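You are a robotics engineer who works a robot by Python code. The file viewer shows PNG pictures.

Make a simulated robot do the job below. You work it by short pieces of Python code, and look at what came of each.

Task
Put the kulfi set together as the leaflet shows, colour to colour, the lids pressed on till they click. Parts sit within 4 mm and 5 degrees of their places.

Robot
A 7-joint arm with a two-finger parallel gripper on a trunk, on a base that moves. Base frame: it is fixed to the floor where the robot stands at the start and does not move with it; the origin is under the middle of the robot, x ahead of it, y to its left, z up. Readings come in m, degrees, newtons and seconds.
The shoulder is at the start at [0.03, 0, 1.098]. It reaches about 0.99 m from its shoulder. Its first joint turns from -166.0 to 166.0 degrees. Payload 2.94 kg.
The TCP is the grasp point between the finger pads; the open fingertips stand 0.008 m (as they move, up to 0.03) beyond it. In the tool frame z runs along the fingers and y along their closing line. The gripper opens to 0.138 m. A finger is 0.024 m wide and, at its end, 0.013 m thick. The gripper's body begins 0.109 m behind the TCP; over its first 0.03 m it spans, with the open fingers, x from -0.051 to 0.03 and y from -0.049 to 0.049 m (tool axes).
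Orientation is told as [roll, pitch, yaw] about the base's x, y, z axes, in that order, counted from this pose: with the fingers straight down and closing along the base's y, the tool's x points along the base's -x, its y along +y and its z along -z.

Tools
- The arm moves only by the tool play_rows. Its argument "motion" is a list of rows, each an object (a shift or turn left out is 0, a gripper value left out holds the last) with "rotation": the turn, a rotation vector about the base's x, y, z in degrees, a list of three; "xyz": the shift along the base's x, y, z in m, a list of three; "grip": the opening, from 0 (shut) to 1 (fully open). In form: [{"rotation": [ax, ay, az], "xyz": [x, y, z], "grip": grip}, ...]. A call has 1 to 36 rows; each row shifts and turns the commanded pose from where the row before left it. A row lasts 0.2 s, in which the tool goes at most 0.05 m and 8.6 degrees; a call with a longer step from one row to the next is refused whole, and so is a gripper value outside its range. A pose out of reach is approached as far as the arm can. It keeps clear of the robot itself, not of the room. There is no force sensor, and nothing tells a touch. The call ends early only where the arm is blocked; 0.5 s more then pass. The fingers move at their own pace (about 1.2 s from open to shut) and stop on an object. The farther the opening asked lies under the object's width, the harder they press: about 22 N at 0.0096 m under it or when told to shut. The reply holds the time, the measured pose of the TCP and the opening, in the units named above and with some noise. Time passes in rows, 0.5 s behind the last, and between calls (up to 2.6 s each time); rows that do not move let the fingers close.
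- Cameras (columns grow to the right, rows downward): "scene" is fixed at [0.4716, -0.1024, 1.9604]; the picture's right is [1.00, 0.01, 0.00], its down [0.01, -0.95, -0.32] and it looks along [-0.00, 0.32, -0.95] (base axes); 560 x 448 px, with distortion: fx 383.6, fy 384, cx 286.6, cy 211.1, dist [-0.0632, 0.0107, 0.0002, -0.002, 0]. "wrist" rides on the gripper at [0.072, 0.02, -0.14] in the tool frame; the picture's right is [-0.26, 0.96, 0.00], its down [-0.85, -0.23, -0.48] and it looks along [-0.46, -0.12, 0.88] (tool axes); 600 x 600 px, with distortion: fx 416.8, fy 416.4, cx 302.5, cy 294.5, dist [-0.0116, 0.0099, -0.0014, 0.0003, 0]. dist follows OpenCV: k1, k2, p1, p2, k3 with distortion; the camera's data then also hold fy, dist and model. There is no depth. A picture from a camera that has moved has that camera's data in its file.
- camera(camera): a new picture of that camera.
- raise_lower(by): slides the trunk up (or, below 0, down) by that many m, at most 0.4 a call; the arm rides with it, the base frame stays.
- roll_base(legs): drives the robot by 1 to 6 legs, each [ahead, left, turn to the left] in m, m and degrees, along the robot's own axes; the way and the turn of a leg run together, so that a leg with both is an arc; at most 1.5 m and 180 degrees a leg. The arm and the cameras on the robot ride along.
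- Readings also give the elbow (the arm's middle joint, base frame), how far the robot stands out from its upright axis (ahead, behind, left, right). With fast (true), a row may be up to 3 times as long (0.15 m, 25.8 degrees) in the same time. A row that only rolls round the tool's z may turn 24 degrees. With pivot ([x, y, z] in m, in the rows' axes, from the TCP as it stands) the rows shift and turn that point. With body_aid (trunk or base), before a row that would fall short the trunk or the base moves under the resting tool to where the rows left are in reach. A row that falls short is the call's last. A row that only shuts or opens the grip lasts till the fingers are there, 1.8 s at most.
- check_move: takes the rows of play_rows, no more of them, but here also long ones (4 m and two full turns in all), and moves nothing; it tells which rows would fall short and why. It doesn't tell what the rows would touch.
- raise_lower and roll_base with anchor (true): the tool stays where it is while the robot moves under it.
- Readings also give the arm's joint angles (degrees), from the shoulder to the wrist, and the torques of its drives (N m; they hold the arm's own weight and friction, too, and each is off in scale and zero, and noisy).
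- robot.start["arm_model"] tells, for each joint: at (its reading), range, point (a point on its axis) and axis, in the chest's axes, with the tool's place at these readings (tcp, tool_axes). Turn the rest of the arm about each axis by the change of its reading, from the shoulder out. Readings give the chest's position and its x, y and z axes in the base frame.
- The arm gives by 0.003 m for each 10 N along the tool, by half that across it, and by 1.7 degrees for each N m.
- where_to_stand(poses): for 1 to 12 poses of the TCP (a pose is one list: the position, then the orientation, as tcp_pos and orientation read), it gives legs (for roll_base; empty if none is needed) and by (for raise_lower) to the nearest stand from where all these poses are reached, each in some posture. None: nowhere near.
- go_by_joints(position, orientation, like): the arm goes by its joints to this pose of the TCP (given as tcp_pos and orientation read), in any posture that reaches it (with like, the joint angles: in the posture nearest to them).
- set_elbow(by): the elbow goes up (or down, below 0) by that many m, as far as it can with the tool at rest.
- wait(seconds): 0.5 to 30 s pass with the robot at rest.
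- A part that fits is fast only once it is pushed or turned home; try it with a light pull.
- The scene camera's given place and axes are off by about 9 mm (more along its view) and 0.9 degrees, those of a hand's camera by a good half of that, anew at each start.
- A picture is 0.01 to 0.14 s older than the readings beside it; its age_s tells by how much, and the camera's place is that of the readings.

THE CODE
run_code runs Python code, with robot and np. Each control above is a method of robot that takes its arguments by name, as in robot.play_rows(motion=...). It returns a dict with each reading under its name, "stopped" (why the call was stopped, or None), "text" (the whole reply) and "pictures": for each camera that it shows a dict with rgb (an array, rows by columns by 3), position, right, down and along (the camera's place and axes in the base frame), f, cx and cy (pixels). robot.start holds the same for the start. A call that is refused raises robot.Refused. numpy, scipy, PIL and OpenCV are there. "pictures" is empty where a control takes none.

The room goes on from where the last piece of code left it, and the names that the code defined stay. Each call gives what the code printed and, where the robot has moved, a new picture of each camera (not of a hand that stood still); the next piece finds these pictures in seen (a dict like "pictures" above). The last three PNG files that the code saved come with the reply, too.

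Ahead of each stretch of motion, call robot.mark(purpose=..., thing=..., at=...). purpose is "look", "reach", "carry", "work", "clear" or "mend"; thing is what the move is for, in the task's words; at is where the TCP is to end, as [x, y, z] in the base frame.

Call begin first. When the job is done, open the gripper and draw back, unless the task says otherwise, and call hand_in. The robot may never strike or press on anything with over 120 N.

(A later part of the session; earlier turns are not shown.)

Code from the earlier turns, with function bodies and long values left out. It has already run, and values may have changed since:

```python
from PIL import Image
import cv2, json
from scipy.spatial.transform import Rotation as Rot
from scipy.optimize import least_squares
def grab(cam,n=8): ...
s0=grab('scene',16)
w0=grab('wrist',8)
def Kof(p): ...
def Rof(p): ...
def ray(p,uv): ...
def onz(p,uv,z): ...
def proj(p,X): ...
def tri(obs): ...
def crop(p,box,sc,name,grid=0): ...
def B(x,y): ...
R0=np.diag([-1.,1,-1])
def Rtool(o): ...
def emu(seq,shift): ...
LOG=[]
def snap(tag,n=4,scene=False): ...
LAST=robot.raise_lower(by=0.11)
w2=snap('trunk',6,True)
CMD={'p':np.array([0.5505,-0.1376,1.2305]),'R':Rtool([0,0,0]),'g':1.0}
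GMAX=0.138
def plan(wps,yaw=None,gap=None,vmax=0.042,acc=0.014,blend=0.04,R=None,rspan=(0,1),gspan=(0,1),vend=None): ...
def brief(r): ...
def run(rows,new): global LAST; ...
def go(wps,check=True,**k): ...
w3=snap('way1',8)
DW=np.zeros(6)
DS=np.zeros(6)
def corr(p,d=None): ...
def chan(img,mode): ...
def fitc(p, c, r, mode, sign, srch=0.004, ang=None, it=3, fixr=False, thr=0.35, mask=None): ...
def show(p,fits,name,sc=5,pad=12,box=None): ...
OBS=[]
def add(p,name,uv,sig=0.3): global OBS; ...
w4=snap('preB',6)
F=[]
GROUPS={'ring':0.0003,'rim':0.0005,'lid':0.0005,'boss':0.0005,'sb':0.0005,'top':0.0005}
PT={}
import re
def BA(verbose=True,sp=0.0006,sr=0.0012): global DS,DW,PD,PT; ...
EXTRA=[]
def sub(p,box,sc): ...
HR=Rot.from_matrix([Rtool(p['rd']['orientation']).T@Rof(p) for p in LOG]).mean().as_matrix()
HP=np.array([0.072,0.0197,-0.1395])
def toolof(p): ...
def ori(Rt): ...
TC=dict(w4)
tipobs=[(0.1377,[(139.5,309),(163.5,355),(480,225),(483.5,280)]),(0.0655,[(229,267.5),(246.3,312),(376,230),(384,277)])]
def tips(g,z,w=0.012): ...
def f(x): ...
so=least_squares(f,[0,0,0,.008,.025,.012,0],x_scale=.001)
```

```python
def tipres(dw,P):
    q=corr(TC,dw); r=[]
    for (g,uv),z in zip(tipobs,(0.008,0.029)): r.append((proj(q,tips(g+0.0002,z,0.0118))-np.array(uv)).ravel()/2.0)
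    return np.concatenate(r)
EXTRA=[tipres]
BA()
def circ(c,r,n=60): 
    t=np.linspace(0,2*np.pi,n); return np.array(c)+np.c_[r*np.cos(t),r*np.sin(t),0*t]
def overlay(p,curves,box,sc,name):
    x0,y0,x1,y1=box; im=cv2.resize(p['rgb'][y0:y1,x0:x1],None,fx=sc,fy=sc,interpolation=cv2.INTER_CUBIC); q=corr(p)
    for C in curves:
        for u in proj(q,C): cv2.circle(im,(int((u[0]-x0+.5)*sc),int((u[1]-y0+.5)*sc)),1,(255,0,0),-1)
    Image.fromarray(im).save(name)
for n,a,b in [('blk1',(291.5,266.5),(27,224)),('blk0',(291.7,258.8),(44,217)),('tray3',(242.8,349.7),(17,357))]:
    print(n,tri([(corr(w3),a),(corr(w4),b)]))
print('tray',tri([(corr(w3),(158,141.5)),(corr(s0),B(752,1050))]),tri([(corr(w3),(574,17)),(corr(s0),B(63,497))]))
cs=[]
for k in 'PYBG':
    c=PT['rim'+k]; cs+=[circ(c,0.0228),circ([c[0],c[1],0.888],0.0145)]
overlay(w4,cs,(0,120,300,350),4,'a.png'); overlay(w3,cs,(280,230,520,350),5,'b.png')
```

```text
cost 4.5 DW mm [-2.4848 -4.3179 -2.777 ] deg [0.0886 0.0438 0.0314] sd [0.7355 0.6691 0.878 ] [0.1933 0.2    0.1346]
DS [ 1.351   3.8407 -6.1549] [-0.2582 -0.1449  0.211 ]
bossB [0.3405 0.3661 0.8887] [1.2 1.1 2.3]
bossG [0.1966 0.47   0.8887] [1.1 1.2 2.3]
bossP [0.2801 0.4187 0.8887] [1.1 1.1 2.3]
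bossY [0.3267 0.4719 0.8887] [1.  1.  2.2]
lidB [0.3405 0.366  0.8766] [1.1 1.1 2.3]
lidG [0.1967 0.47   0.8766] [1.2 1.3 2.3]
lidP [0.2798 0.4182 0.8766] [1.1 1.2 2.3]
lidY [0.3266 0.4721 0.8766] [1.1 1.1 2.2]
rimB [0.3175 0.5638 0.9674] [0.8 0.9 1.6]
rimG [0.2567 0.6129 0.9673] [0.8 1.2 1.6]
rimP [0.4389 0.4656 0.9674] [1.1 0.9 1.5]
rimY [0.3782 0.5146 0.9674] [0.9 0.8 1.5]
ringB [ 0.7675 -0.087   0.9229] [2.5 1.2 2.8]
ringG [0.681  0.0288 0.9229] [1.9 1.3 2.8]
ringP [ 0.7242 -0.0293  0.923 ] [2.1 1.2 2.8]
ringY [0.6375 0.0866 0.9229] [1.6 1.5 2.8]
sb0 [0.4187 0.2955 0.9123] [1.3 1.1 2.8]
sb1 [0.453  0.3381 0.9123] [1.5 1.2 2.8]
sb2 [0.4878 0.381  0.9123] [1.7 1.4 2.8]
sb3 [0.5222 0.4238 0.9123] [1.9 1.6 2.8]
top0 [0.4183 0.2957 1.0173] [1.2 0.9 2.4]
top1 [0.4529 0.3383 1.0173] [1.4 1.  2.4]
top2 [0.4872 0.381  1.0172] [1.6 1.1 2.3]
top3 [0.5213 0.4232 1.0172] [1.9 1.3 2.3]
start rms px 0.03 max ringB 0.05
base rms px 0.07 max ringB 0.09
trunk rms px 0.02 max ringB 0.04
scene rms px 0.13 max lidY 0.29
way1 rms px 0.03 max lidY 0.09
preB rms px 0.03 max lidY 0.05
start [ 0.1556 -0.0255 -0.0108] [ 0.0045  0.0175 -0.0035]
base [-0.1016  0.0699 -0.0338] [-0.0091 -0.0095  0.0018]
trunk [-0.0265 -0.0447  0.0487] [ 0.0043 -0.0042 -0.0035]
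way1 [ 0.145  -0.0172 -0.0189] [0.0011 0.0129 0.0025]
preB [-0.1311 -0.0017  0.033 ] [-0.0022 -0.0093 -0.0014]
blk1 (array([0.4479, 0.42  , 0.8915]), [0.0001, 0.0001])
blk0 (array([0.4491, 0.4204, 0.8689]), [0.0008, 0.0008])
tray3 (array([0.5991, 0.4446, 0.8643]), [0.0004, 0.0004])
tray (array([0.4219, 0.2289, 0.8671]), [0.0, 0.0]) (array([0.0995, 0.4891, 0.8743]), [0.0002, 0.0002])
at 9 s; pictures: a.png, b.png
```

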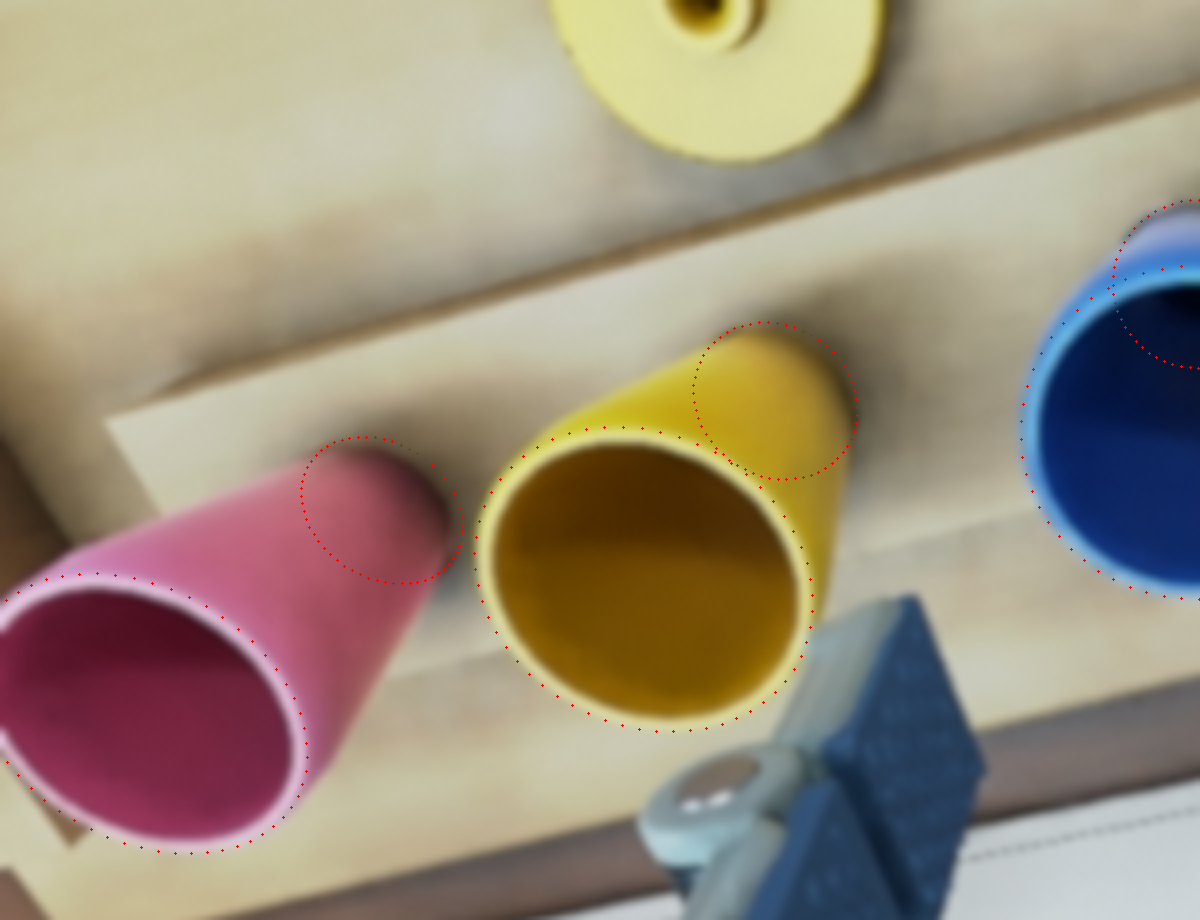

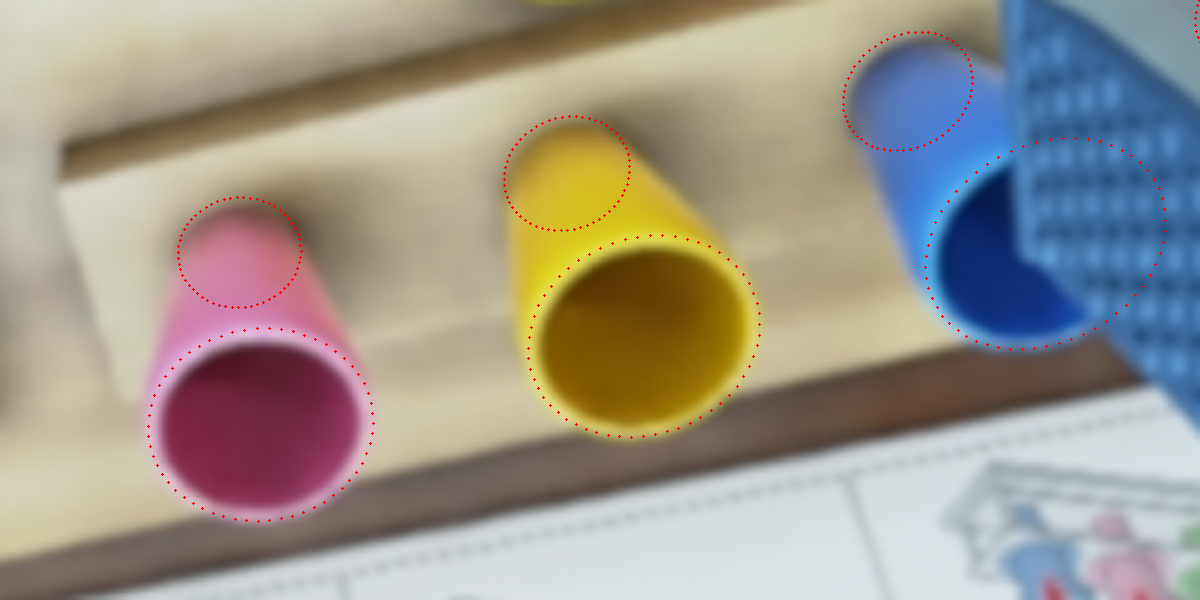

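```python
def terr(p=None):
    p=p or LAST['pictures'].get('wrist') or robot.camera(camera='wrist')['pictures']['wrist']
    t,Rt=toolof(p); return t-CMD['p'],Rt
def tstat():
    p=robot.camera(camera='wrist')['pictures']['wrist']; t,Rt=toolof(p); print('   tool(cam)',t,ori(Rt).round(2),'err mm',((t-CMD['p'])*1000).round(1)); return t,Rt
def griprow(gap): return {'grip':float(gap/GMAX)}
rows,new=plan([(0.3178,0.5630,0.981)],gap=0.060,acc=0.008,gspan=(0,.5))
run(rows,new); tstat()
w5=snap('atB',3)
f=fitc(corr(w5),PT['rimB'],0.0205,'lum',+1,0.002); t,Rt=toolof(w5); print('rim in tool',Rt.T@(f['c']-t),f['r'],f['n']); add(w5,'rimB',f['uv'],0.5)
```

```text
t 10.6 tcp [0.3183, 0.5642, 0.9797] ori [0.3, 0.0, 50.9] gap 0.0596 err mm [ 0.5  1.2 -1.3] stopped None
   q [-56.3, 57.7, 30.2, 64.5, -27.9, 64.4, 35.5] tq [0.28, -22.53, 3.15, -6.96, -0.12, 0.05, -0.09] chest [0.0894, -0.041, 1.2084]
   tool(cam) [0.3203 0.5635 0.9793] [ 0.24 -0.11 50.79] err mm [ 2.5  0.5 -1.7]
rim in tool [0.0005 0.0021 0.0118] 0.020653673359299986 71
at 11 s; pictures: scene, wrist
```

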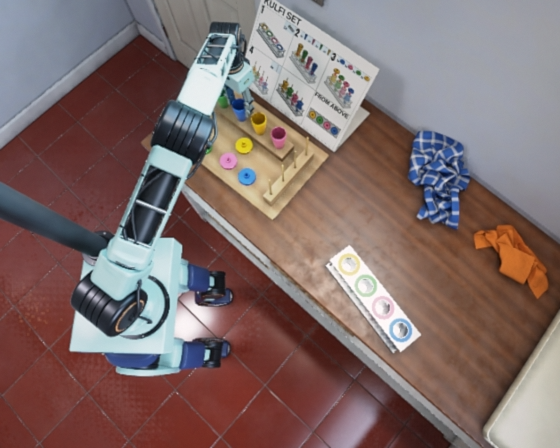

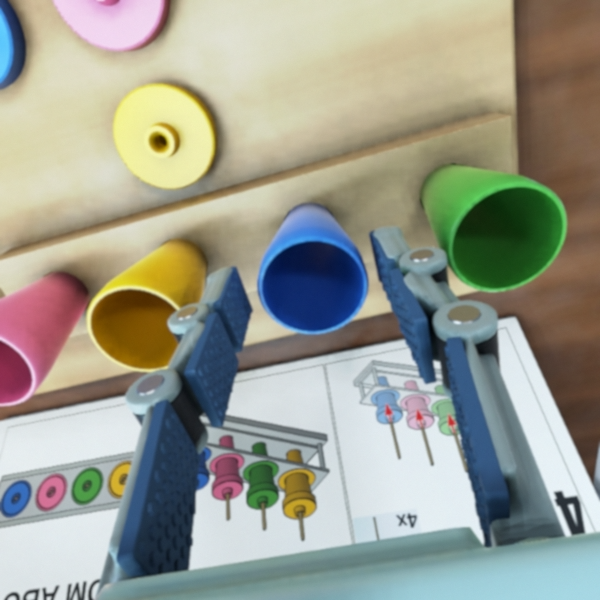

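```python
for k in 'YG':
    f=fitc(corr(w5),PT['rim'+k],0.0205,'lum',+1,0.002); print(k,f['c']-PT['rim'+k],f['r'],f['n']); add(w5,'rim'+k,f['uv'],0.5)
f=fitc(corr(w5),PT['bossY'],0.0045,'lum',+1,0.0015); print(f['c']-PT['bossY'],f['r'],f['n']); add(w5,'bossY',f['uv'],0.8)
def shift_grip(d,gap,pre=None):
    d=np.array(d,float); rows=[]
    if np.linalg.norm(d)>0: rows.append({'xyz':d.tolist(),**({'grip':pre/GMAX} if pre else {})})
    rows.append(griprow(gap))
    return run(rows,{'p':CMD['p']+d,'g':gap/GMAX})
d=Rt@np.array([0.0003,0.002,0]); d[2]=0
shift_grip(d,0.038,0.052); tstat()
w6=snap('heldB',3)
f=fitc(corr(w6),PT['rimB'],0.0205,'lum',+1,0.002); t,Rt=toolof(w6); print('rim in tool',Rt.T@(f['c']-t),f['r'],f['n'],f['uv'])
```

```text
Y [0.0006 0.0009 0.    ] 0.02053185034858494 53
G [0.0012 0.0005 0.    ] 0.020762142048993383 72
[0.001  0.0012 0.    ] 0.004791768658201355 69
t 11.2 tcp [0.3159, 0.5641, 0.9803] ori [0.3, 0.0, 50.9] gap 0.0455 err mm [-0.2  0.1 -0.7] stopped None
   q [-56.5, 57.7, 30.2, 64.4, -27.8, 64.5, 35.7] tq [1.09, -22.45, 3.2, -6.58, -0.11, -0.03, -0.08] chest [0.0894, -0.0411, 1.2084]
   tool(cam) [0.318  0.5643 0.9796] [ 0.18 -0.06 50.76] err mm [ 1.9  0.3 -1.4]
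rim in tool [-0.0002  0.      0.0122] 0.0206688166900876 56 [308.2638 290.5516]
at 11 s; pictures: scene, wrist
```

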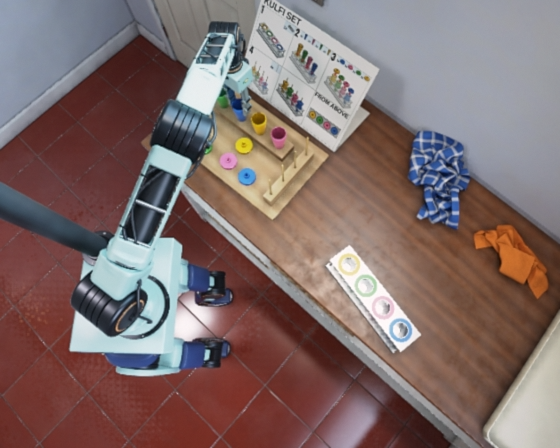

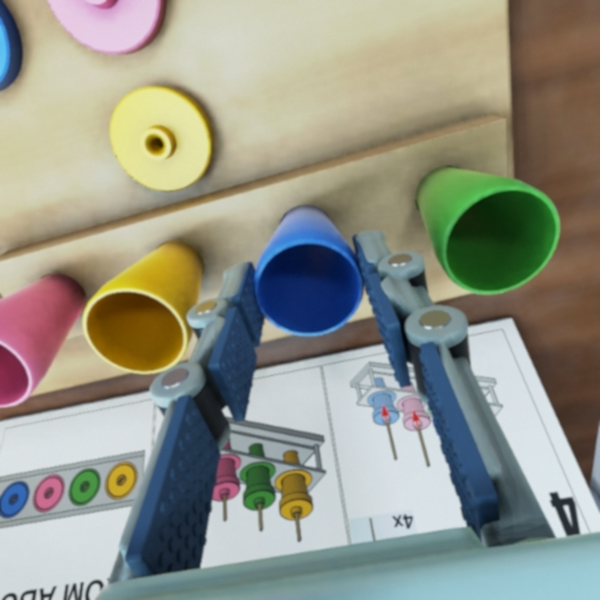

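```python
rb=PT['ringB']
robot.mark(purpose='carry',thing='blue mould',at=[rb[0],rb[1],0.985])
p=CMD['p']
go([(p[0],p[1],1.165),(0.52,0.27,1.165),(rb[0],rb[1],1.12),(rb[0],rb[1],1.06)],yaw=-12,blend=[0.07,0.1,0.05],rspan=(0.12,0.9)); tstat()
w7=snap('overB',5)
```

```text
t 16.9 tcp [0.7672, -0.0858, 1.0589] ori [-0.1, -0.3, -12.1] gap 0.0455 err mm [-0.3  1.2 -1.1] stopped None
   q [9.4, 52.4, 11.7, 55.4, -9.8, 72.7, 12.8] tq [0.85, -23.45, 1.22, -7.59, -0.08, 0.0, -0.03] chest [0.0893, -0.041, 1.2086]
   tool(cam) [ 0.7687 -0.0849  1.0588] [ -0.16  -0.36 -11.97] err mm [ 1.3  2.1 -1.2]
at 17 s; pictures: scene, wrist
```

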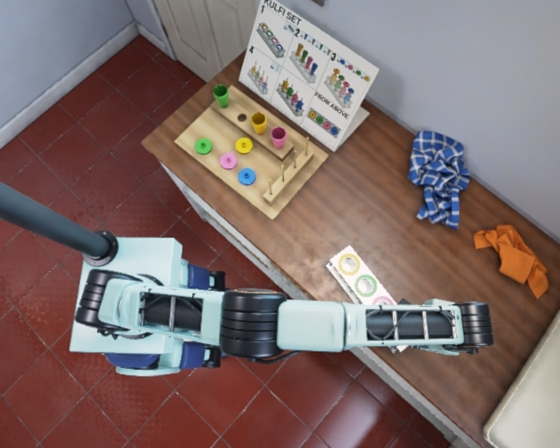

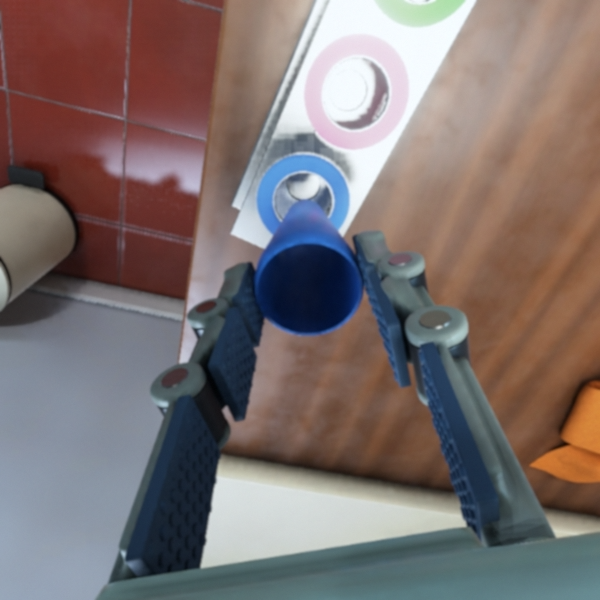

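```python
F=[]
q=corr(w7)
for k in 'PB':
    f=fitc(q,PT['ring'+k],0.0307,k,-1,0.004,mask=(lambda e:e[:,1]<222)); F.append(f); print(k,f['c'],f['r'],f['n'],f['rms']); add(w7,'ring'+k,f['uv'],0.4)
    g=fitc(q,f['c'],0.0195,k,+1,0.003,mask=(lambda e:e[:,1]<200)); print(' inner',g['c'],g['r'],g['n'])
BA(False); 
for k in 'YGPB': print(k,PT['ring'+k],PT['rim'+k])
t,Rt=toolof(w7)
cs=[circ(PT['ringB'],0.0195),circ(PT['ringP'],0.0195),circ(PT['ringP']-[0,0,0.047],0.012),circ(PT['ringB']-[0,0,0.047],0.012),circ(t+Rt@[0,0,0.112],0.011),circ(t+Rt@[0,0,0.0122],0.0228)]
overlay(w7,cs,(220,20,420,340),4,'a.png'); crop(w7,(240,20,420,260),5,'b.png')
```

```text
P [ 0.7234 -0.0285  0.923 ] 0.03090274846724643 72 0.13031576658456648
 inner [ 0.7232 -0.0284  0.923 ] 0.020899900691358306 72
B [ 0.7668 -0.0864  0.9229] 0.031014323933046078 46 0.08236754974111167
 inner [ 0.767  -0.0863  0.9229] 0.020959806795715394 34
cost 6.6 DW mm [-2.7353 -4.5757 -2.7653] deg [0.0015 0.1277 0.0389] sd [0.5956 0.5595 0.8759] [0.1508 0.148  0.1107]
DS [ 1.3283  3.971  -5.3393] [-0.232  -0.1308  0.2462]
Y [0.6372 0.0866 0.9244] [0.3787 0.5152 0.9671]
G [0.6806 0.0289 0.9243] [0.2572 0.6135 0.967 ]
P [ 0.7237 -0.029   0.9244] [0.4394 0.4662 0.967 ]
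B [ 0.7669 -0.0865  0.9244] [0.318  0.5643 0.9671]
at 17 s; pictures: a.png, b.png
```

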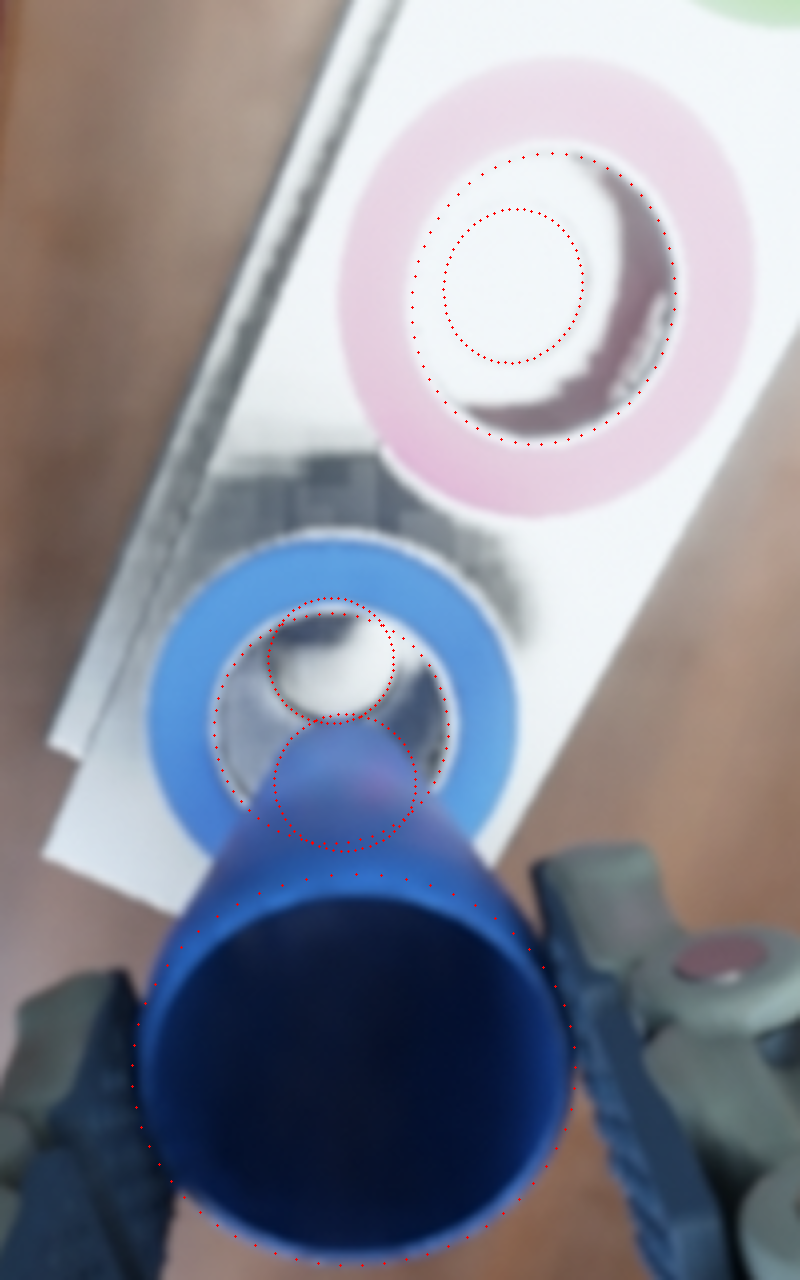

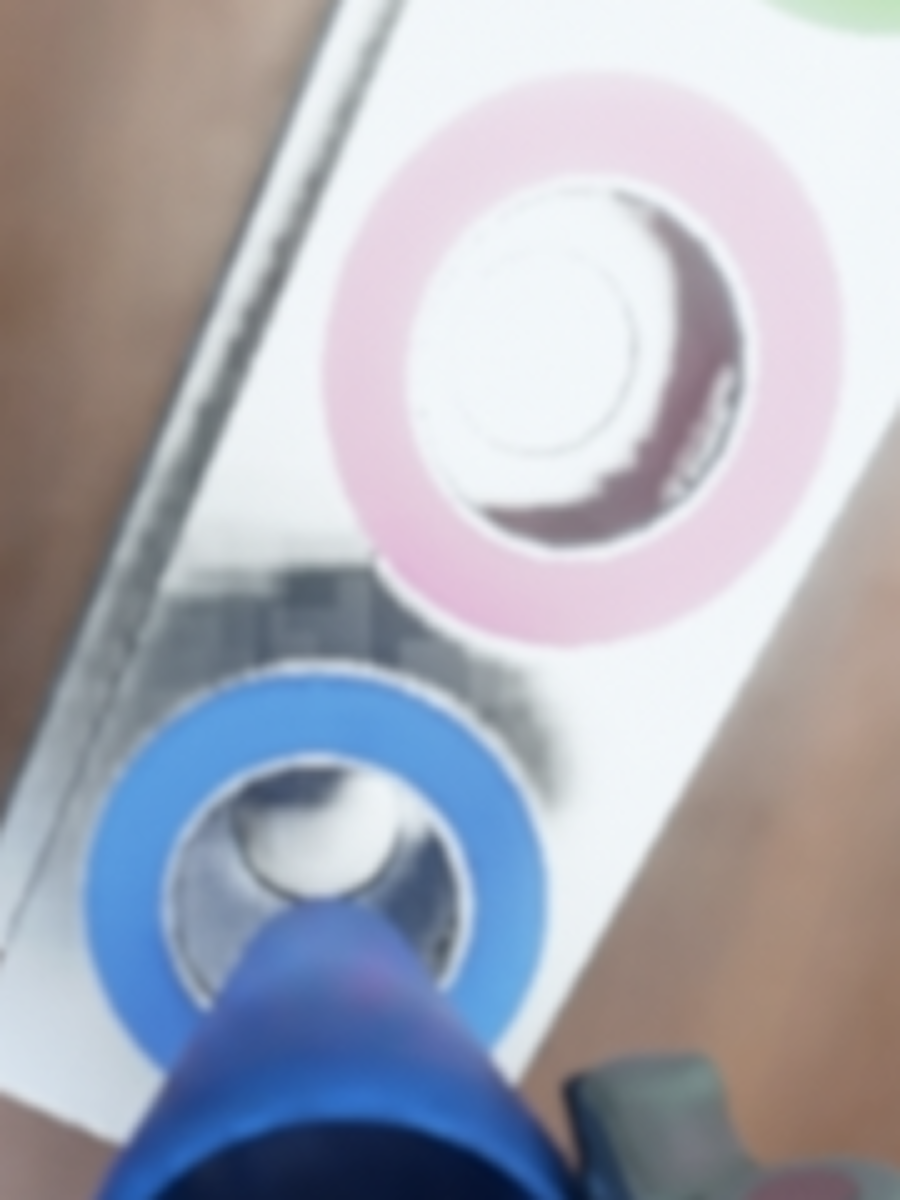

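```python
rb=PT['ringB']
go([(rb[0]-0.0013,rb[1]-0.0021,1.03),(rb[0]-0.0013,rb[1]-0.0021,0.985)],acc=0.008,vend=0.003,blend=0.02); t,Rt=tstat()
w8=snap('inB',4)
def held_rim(p,z=0.0122):
    q=corr(p); t,Rt=toolof(p); f=fitc(q,t+Rt@[0,0,z],0.0205,'lum',+1,0.002,thr=0.15)
    print('rim in tool',Rt.T@(f['c']-t),round(f['r'],5),f['n'],f['uv'],'world',f['c']); return f
held_rim(w7); held_rim(w8)
f=fitc(corr(w8),PT['ringP'],0.0307,'P',-1,0.003); print(f['c']-PT['ringP'],f['r'],f['n']); add(w8,'ringP',f['uv'],0.4)
crop(w8,(200,100,430,350),4,'a.png')
```

```text
t 18.9 tcp [0.7659, -0.0857, 0.9834] ori [-0.1, -0.2, -12.0] gap 0.0455 err mm [ 0.3  2.9 -1.6] stopped None
   q [9.4, 56.6, 10.8, 59.9, -10.1, 64.1, 13.1] tq [0.45, -24.3, 0.44, -7.22, -0.24, -0.08, -0.01] chest [0.0895, -0.0411, 1.2086]
   tool(cam) [ 0.7677 -0.0865  0.9849] [ -0.11  -0.27 -11.95] err mm [ 2.1  2.2 -0.1]
rim in tool [-0.0002 -0.      0.0122] 0.02075 62 [308.1142 290.5807] world [ 0.769  -0.085   1.0466]
rim in tool [-0.0002  0.      0.0122] 0.02075 62 [308.1841 290.5688] world [ 0.768  -0.0865  0.9727]
[ 0.0001 -0.0001  0.    ] 0.031057864920967092 72
at 19 s; pictures: scene, wrist, a.png
```

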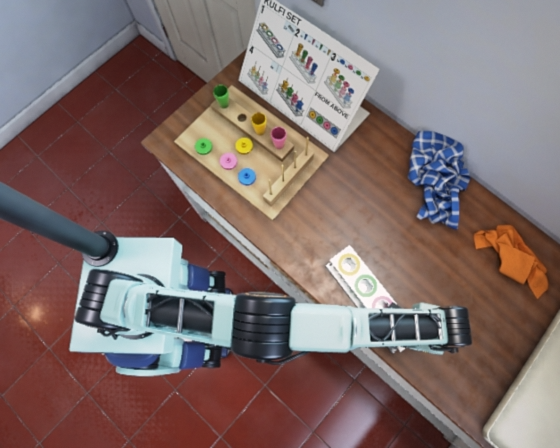

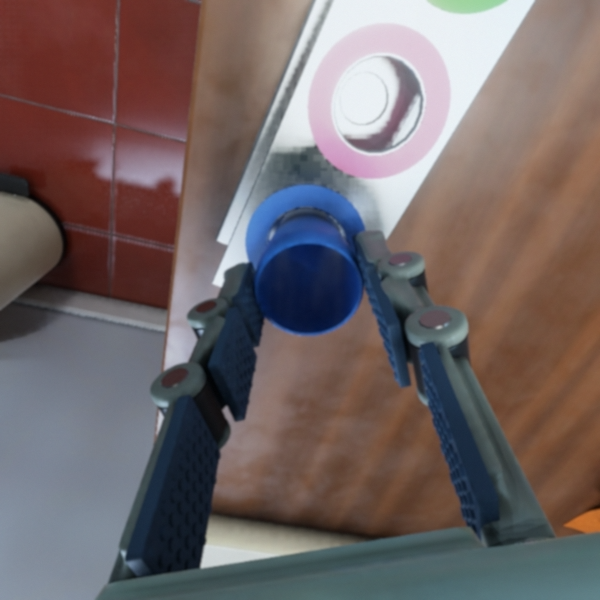

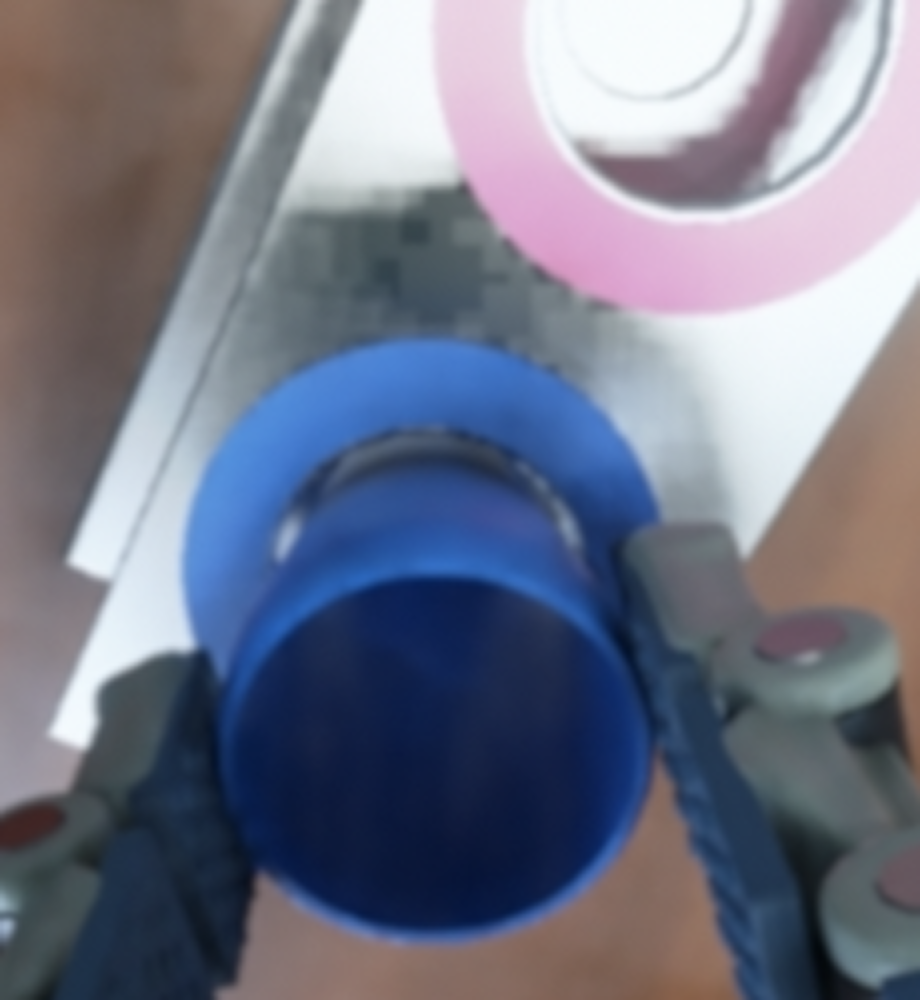

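```python
def step(d,n=1,gap=None):
    d=np.array(d,float); rows=[{'xyz':(d/n).tolist()} for i in range(n)]
    new={'p':CMD['p']+d}
    return run(rows,new)
step([-0.0007,0,-0.003],2); tstat(); w9=snap('inB2',3); held_rim(w9)
```

```text
t 19.5 tcp [0.7661, -0.0888, 0.9834] ori [0.0, -0.3, -12.1] gap 0.0455 err mm [ 1.2 -0.2  1.4] stopped None
   q [9.4, 56.5, 10.8, 60.2, -10.1, 63.8, 13.1] tq [0.66, -21.54, 0.78, -5.79, -0.12, -0.03, -0.02] chest [0.0891, -0.0411, 1.2087]
   tool(cam) [ 0.7675 -0.0872  0.9845] [  0.09  -0.45 -12.13] err mm [2.5 1.4 2.5]
rim in tool [-0.0003 -0.      0.0122] 0.02075 62 [308.143  290.6641] world [ 0.7678 -0.0873  0.9723]
at 20 s; pictures: scene, wrist
```

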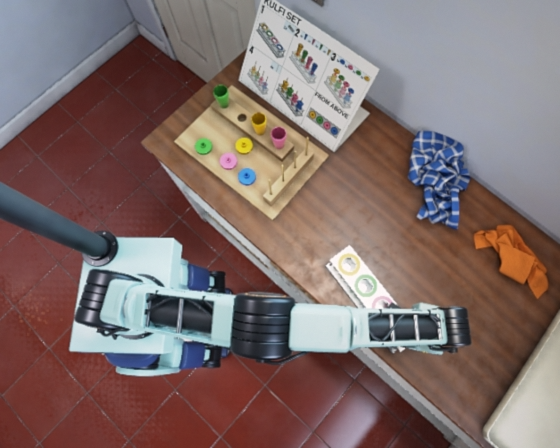

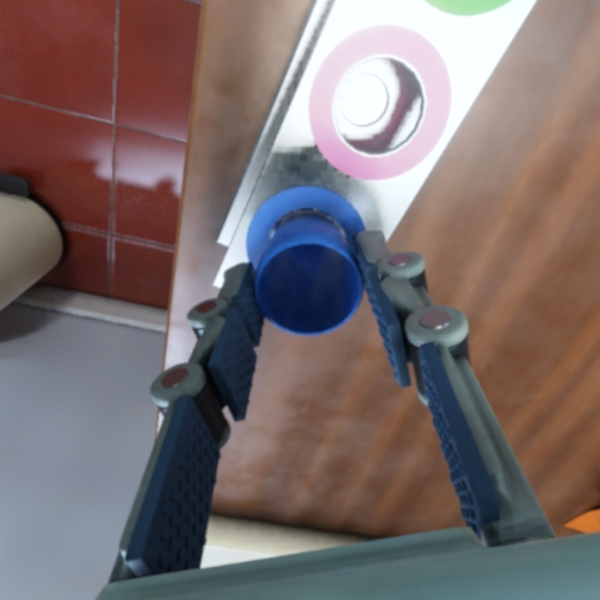

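```python
cs=[circ(PT['ring'+k]*[1,1,0]+[0,0,z],0.0125,40) for k in 'GPB' for z in (0.878,)]
overlay(w0,cs,(320,300,500,450),7,'a.png')
overlay(w9,[circ(PT['ringP']*[1,1,0]+[0,0,0.878],0.0125,40),circ(PT['ringP'],0.0195,40)],(320,40,440,170),8,'b.png')
# empty hole in the wooden block
crop(seen['scene'],(215,90,290,150),12,'c.png')
```

```text
at 20 s; pictures: a.png, b.png, c.png
```

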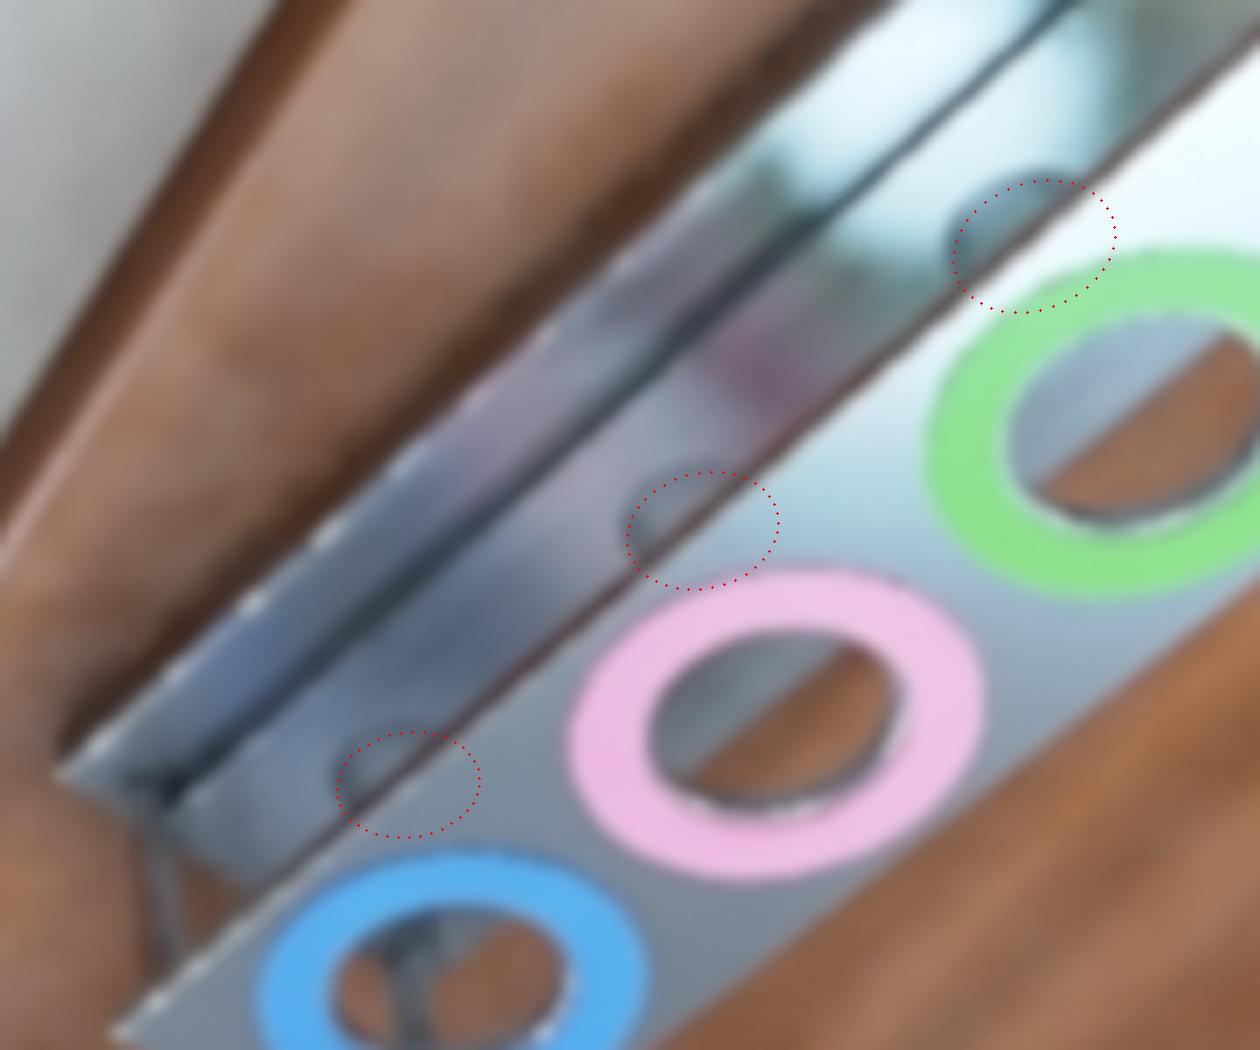

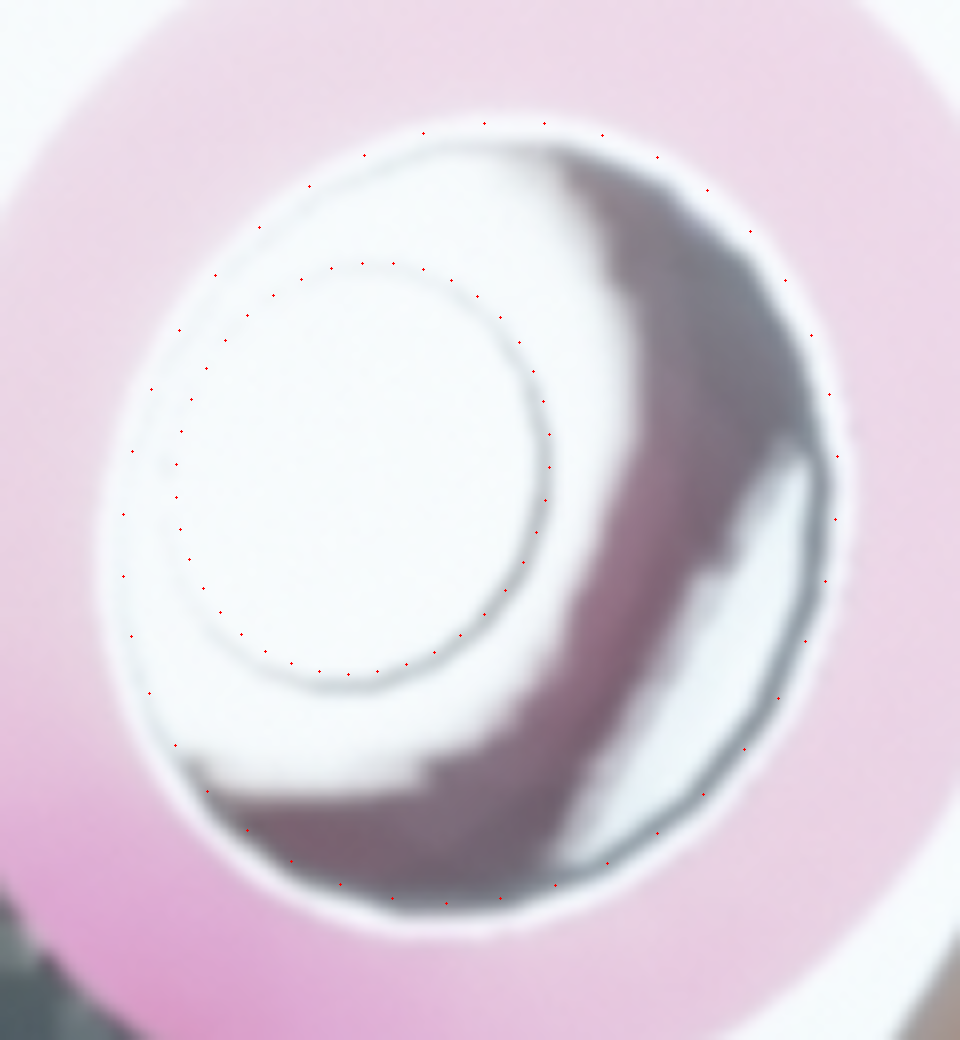

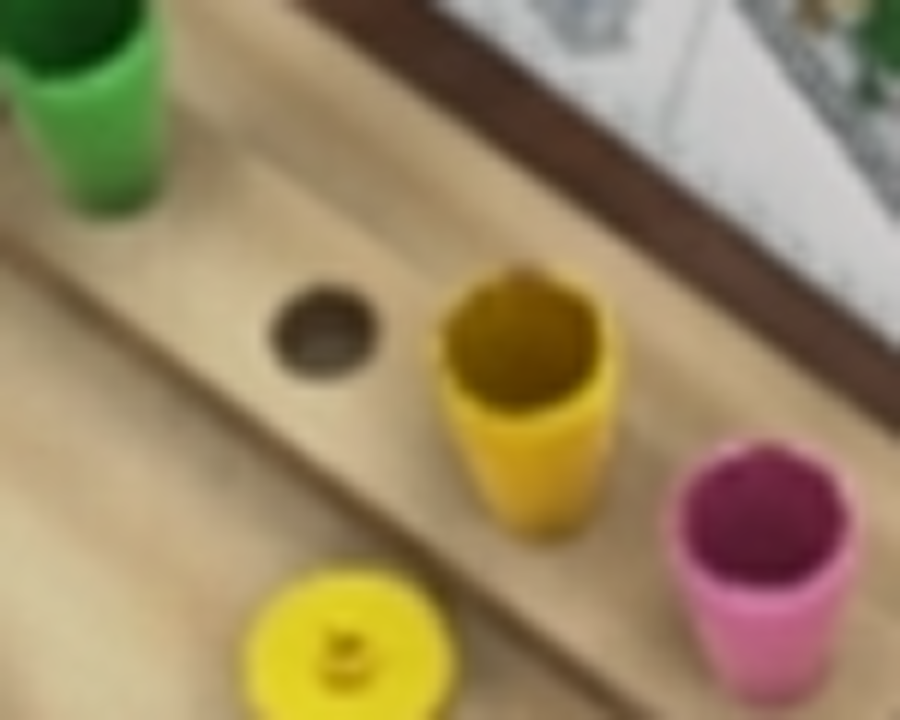

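```python
def release_and_go(opengap,wps,mark_next,**k):
    rows,new=plan(wps,**k)
    t=robot.check_move(motion=rows)['text']
    assert 'every row is in reach' in t,t
    robot.mark(purpose='clear',thing=mark_next[0],at=[float(x) for x in wps[0]])
    run([griprow(opengap)],{'g':opengap/GMAX})
    robot.mark(purpose='reach',thing=mark_next[1],at=[float(x) for x in wps[-1]])
    return go(wps,check=False,**k)
def tgt(name,z,e=(0.002,0.0005)): return (PT[name][0]-e[0],PT[name][1]-e[1],z)
p=CMD['p']; g=tgt('rimP',0.981)
release_and_go(0.061,[(p[0],p[1],1.08),(g[0],g[1],1.10),g],('blue mould','pink mould'),yaw=35,blend=[0.06,0.07],rspan=(0.08,0.85),vend=0.008); t,Rt=tstat()
wa=snap('atP',4)
def at_rim(p,k):
    f=fitc(corr(p),PT['rim'+k],0.0205,'lum',+1,0.002); t,Rt=toolof(p); v=Rt.T@(f['c']-t); print('rim in tool',v,f['r'],f['n'],'vs map',(f['c']-PT['rim'+k])*1000); add(p,'rim'+k,f['uv'],0.5); return f['c']-t
dd=at_rim(wa,'P')
```

```text
t 20.1 tcp [0.765, -0.0868, 0.9832] ori [-0.1, 0.1, -12.0] gap 0.061 err mm [0.1 1.8 1.2] stopped None
   q [9.3, 57.0, 10.7, 59.6, -10.1, 64.4, 13.1] tq [0.39, -23.75, 0.51, -7.43, -0.18, 0.0, -0.03] chest [0.0893, -0.041, 1.2085]
t 25.2 tcp [0.4367, 0.4661, 0.9812] ori [0.1, -0.1, 34.9] gap 0.061 err mm [-0.7  0.4  0.2] stopped None
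   q [-42.6, 50.4, 25.2, 76.9, -22.7, 57.5, 37.2] tq [0.25, -21.64, 2.57, -6.14, -0.12, -0.13, -0.04] chest [0.0895, -0.041, 1.2087]
   tool(cam) [0.4388 0.4663 0.9813] [ 0.16 -0.09 34.8 ] err mm [1.4 0.6 0.3]
rim in tool [-0.0013 -0.0002  0.0143] 0.020859507838158126 72 vs map [0.5841 0.7315 0.    ]
at 25 s; pictures: scene, wrist
```

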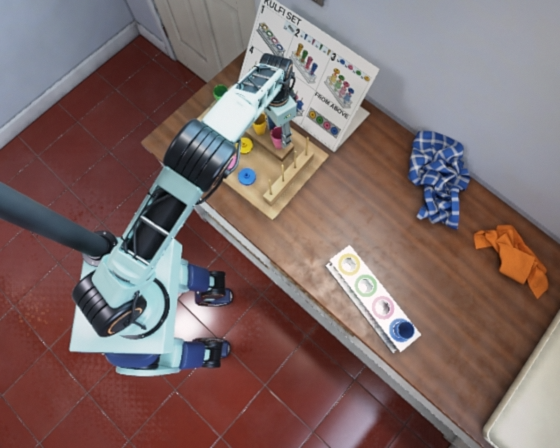

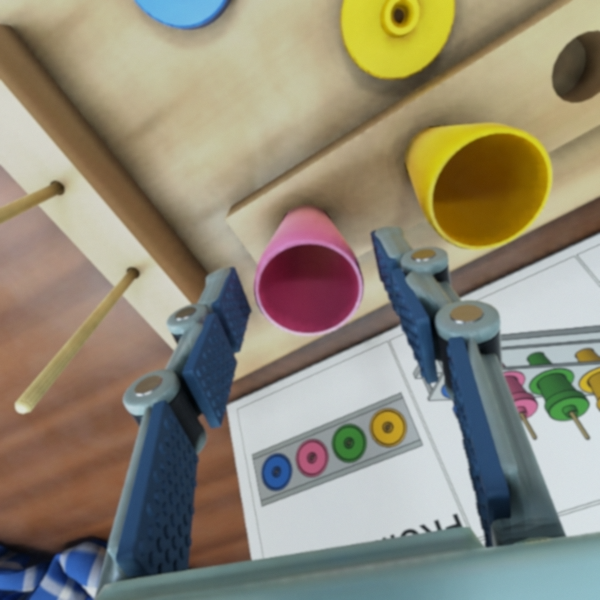

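```python
f=fitc(corr(wa),PT['rimY'],0.0205,'lum',+1,0.002); print(f['c']-PT['rimY'],f['n']); add(wa,'rimY',f['uv'],0.5)
f=fitc(corr(wa),PT['bossY'],0.0047,'lum',+1,0.0015); print(f['c']-PT['bossY'],f['r'],f['n']); add(wa,'bossY',f['uv'],0.8)
crop(wa,(0,160,160,430),4,'a.png',10)
run([griprow(0.038)],{'g':0.038/GMAX})
wb=snap('heldP',3); held_rim(wb,0.0143)
rp=PT['ringP']; p=CMD['p']
robot.mark(purpose='carry',thing='pink mould',at=[rp[0],rp[1],0.986])
e=(0.002,0.002)
go([(p[0],p[1],1.17),(0.56,0.25,1.17),(rp[0]-e[0],rp[1]-e[1],1.13),(rp[0]-e[0],rp[1]-e[1],1.055)],yaw=-20,blend=[0.05,0.1,0.05],rspan=(0.15,0.85)); t,Rt=tstat()
wc=snap('overP',4); held_rim(wc,0.0143)
cs=[circ(PT['ringP'],0.0195),circ(PT['ringP']-[0,0,0.047],0.0127),circ(t+Rt@[-0.0013,0,0.1143],0.011)]
overlay(wc,cs,(220,20,420,400),3,'b.png')
```

```text
[0.0002 0.0011 0.    ] 72
[0.0005 0.     0.    ] 0.004339375263253695 56
t 25.9 tcp [0.4367, 0.4661, 0.9811] ori [0.2, -0.1, 34.9] gap 0.0444 err mm [-0.7  0.4  0.1] stopped None
   q [-42.6, 50.4, 25.2, 76.9, -22.7, 57.5, 37.2] tq [0.47, -21.68, 2.88, -6.93, -0.16, 0.05, -0.07] chest [0.0894, -0.0411, 1.2087]
rim in tool [-0.0014 -0.0001  0.0143] 0.02086 72 [308.5064 290.7698] world [0.44  0.467 0.967]
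t 30.8 tcp [0.7213, -0.0305, 1.0555] ori [-0.2, -0.2, -20.0] gap 0.0444 err mm [-0.4  0.5  0.5] stopped None
   q [5.1, 43.6, 10.3, 72.3, -8.1, 64.7, 25.9] tq [1.11, -21.86, 1.1, -7.37, -0.08, 0.09, -0.05] chest [0.0894, -0.0411, 1.2085]
   tool(cam) [ 0.7224 -0.0314  1.055 ] [ -0.15  -0.23 -19.84] err mm [ 0.6 -0.4 -0. ]
rim in tool [-0.0014 -0.0002  0.0143] 0.02089 64 [308.42   290.8129] world [ 0.7237 -0.0321  1.0407]
at 31 s; pictures: scene, wrist, a.png, b.png
```

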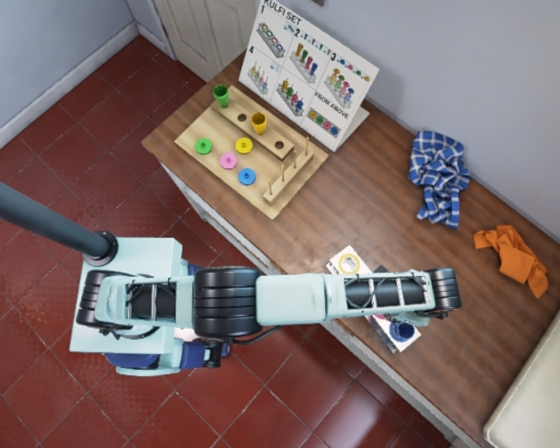

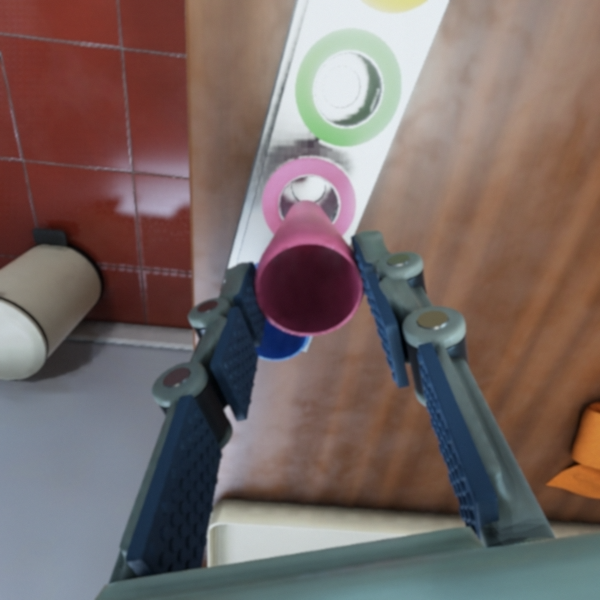

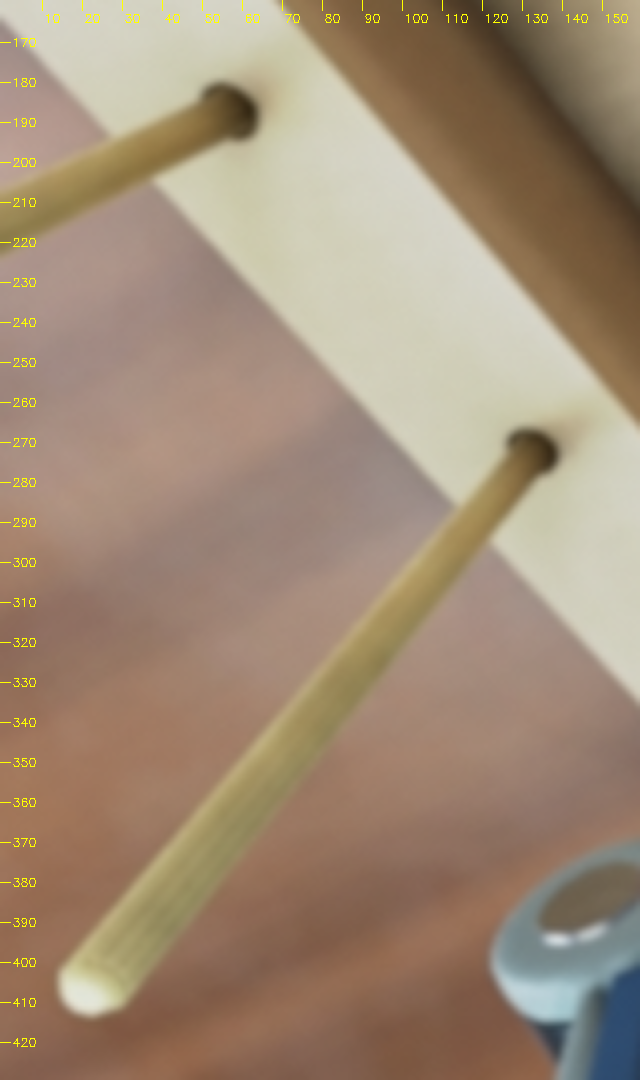

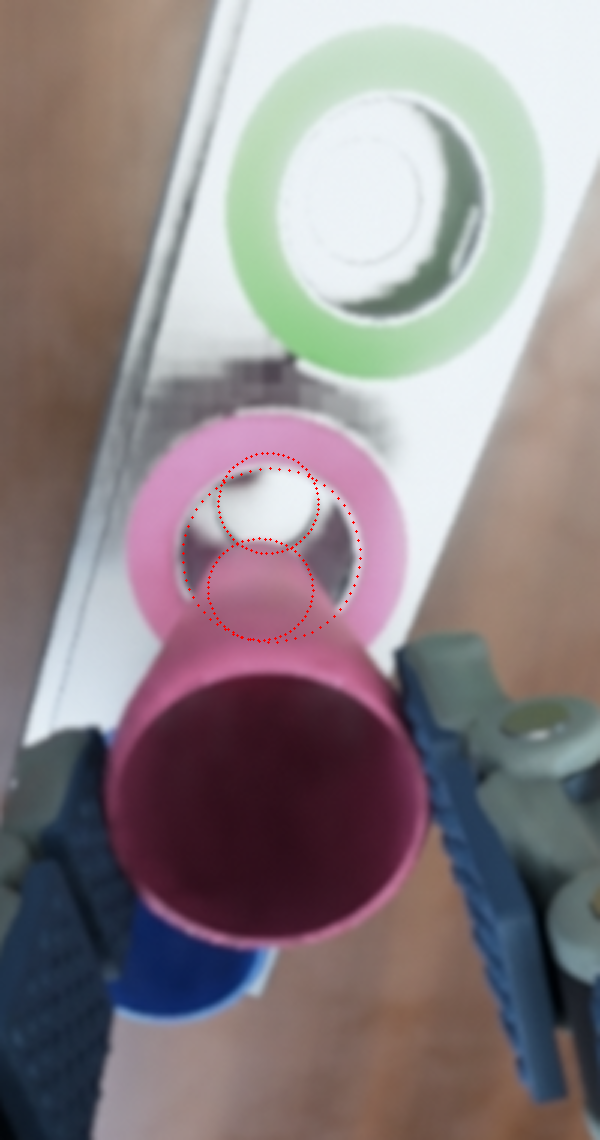

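```python
add(wa,'sb2',(56.5,187.5),0.8); add(wa,'sb3',(132.3,272.3),0.8); add(wa,'top3',(22.3,407.5),1.5)
def place_mould(p,k,zr,other=None):
    q=corr(p); t,Rt=toolof(p)
    f=fitc(q,PT['ring'+k],0.031,k,-1,0.003,mask=(lambda e:e[:,1]<205),fixr=True); print('ring',f['c'],(f['c']-PT['ring'+k])*1000,f['n']); add(p,'ring'+k,f['uv'],0.6)
    if other:
        g=fitc(q,PT['ring'+other],0.031,other,-1,0.003); print('other',(g['c']-PT['ring'+other])*1000,g['r'],g['n']); add(p,'ring'+other,g['uv'],0.4)
    h=held_rim(p,zr); mid=h['c']+Rt[:,2]*0.06
    d=f['c']-mid; d[2]=0; print('shift',d*1000)
    zc=0.9723+zr-0.0015
    P=CMD['p']+d
    go([(P[0],P[1],CMD['p'][2]-0.02),(P[0],P[1],zc)],acc=0.008,vend=0.003,blend=0.015); tstat()
    w=snap('in'+k,3); held_rim(w,zr); return w
wd=place_mould(wc,'P',0.0143,'G')
```

```text
ring [ 0.7232 -0.03    0.9244] [-0.5248 -1.0413  0.    ] 35
other [-0.7636 -1.1019  0.    ] 0.030792547996757406 72
rim in tool [-0.0014 -0.0002  0.0143] 0.02089 64 [308.42   290.8129] world [ 0.7237 -0.0321  1.0407]
shift [-0.6529  2.2741  0.    ]
t 32.8 tcp [0.7206, -0.0283, 0.984] ori [-0.2, -0.1, -20.0] gap 0.0444 err mm [-0.5  0.4 -1.1] stopped None
   q [4.4, 48.6, 9.3, 75.4, -8.7, 56.7, 26.6] tq [0.65, -21.4, 0.62, -6.66, -0.07, 0.2, -0.1] chest [0.0894, -0.0411, 1.2085]
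   tool(cam) [ 0.7231 -0.0285  0.9856] [ -0.15  -0.13 -20.02] err mm [2.  0.2 0.5]
rim in tool [-0.0014 -0.0002  0.0143] 0.02091 60 [308.3937 290.8099] world [ 0.7244 -0.0292  0.9713]
at 33 s; pictures: scene, wrist
```

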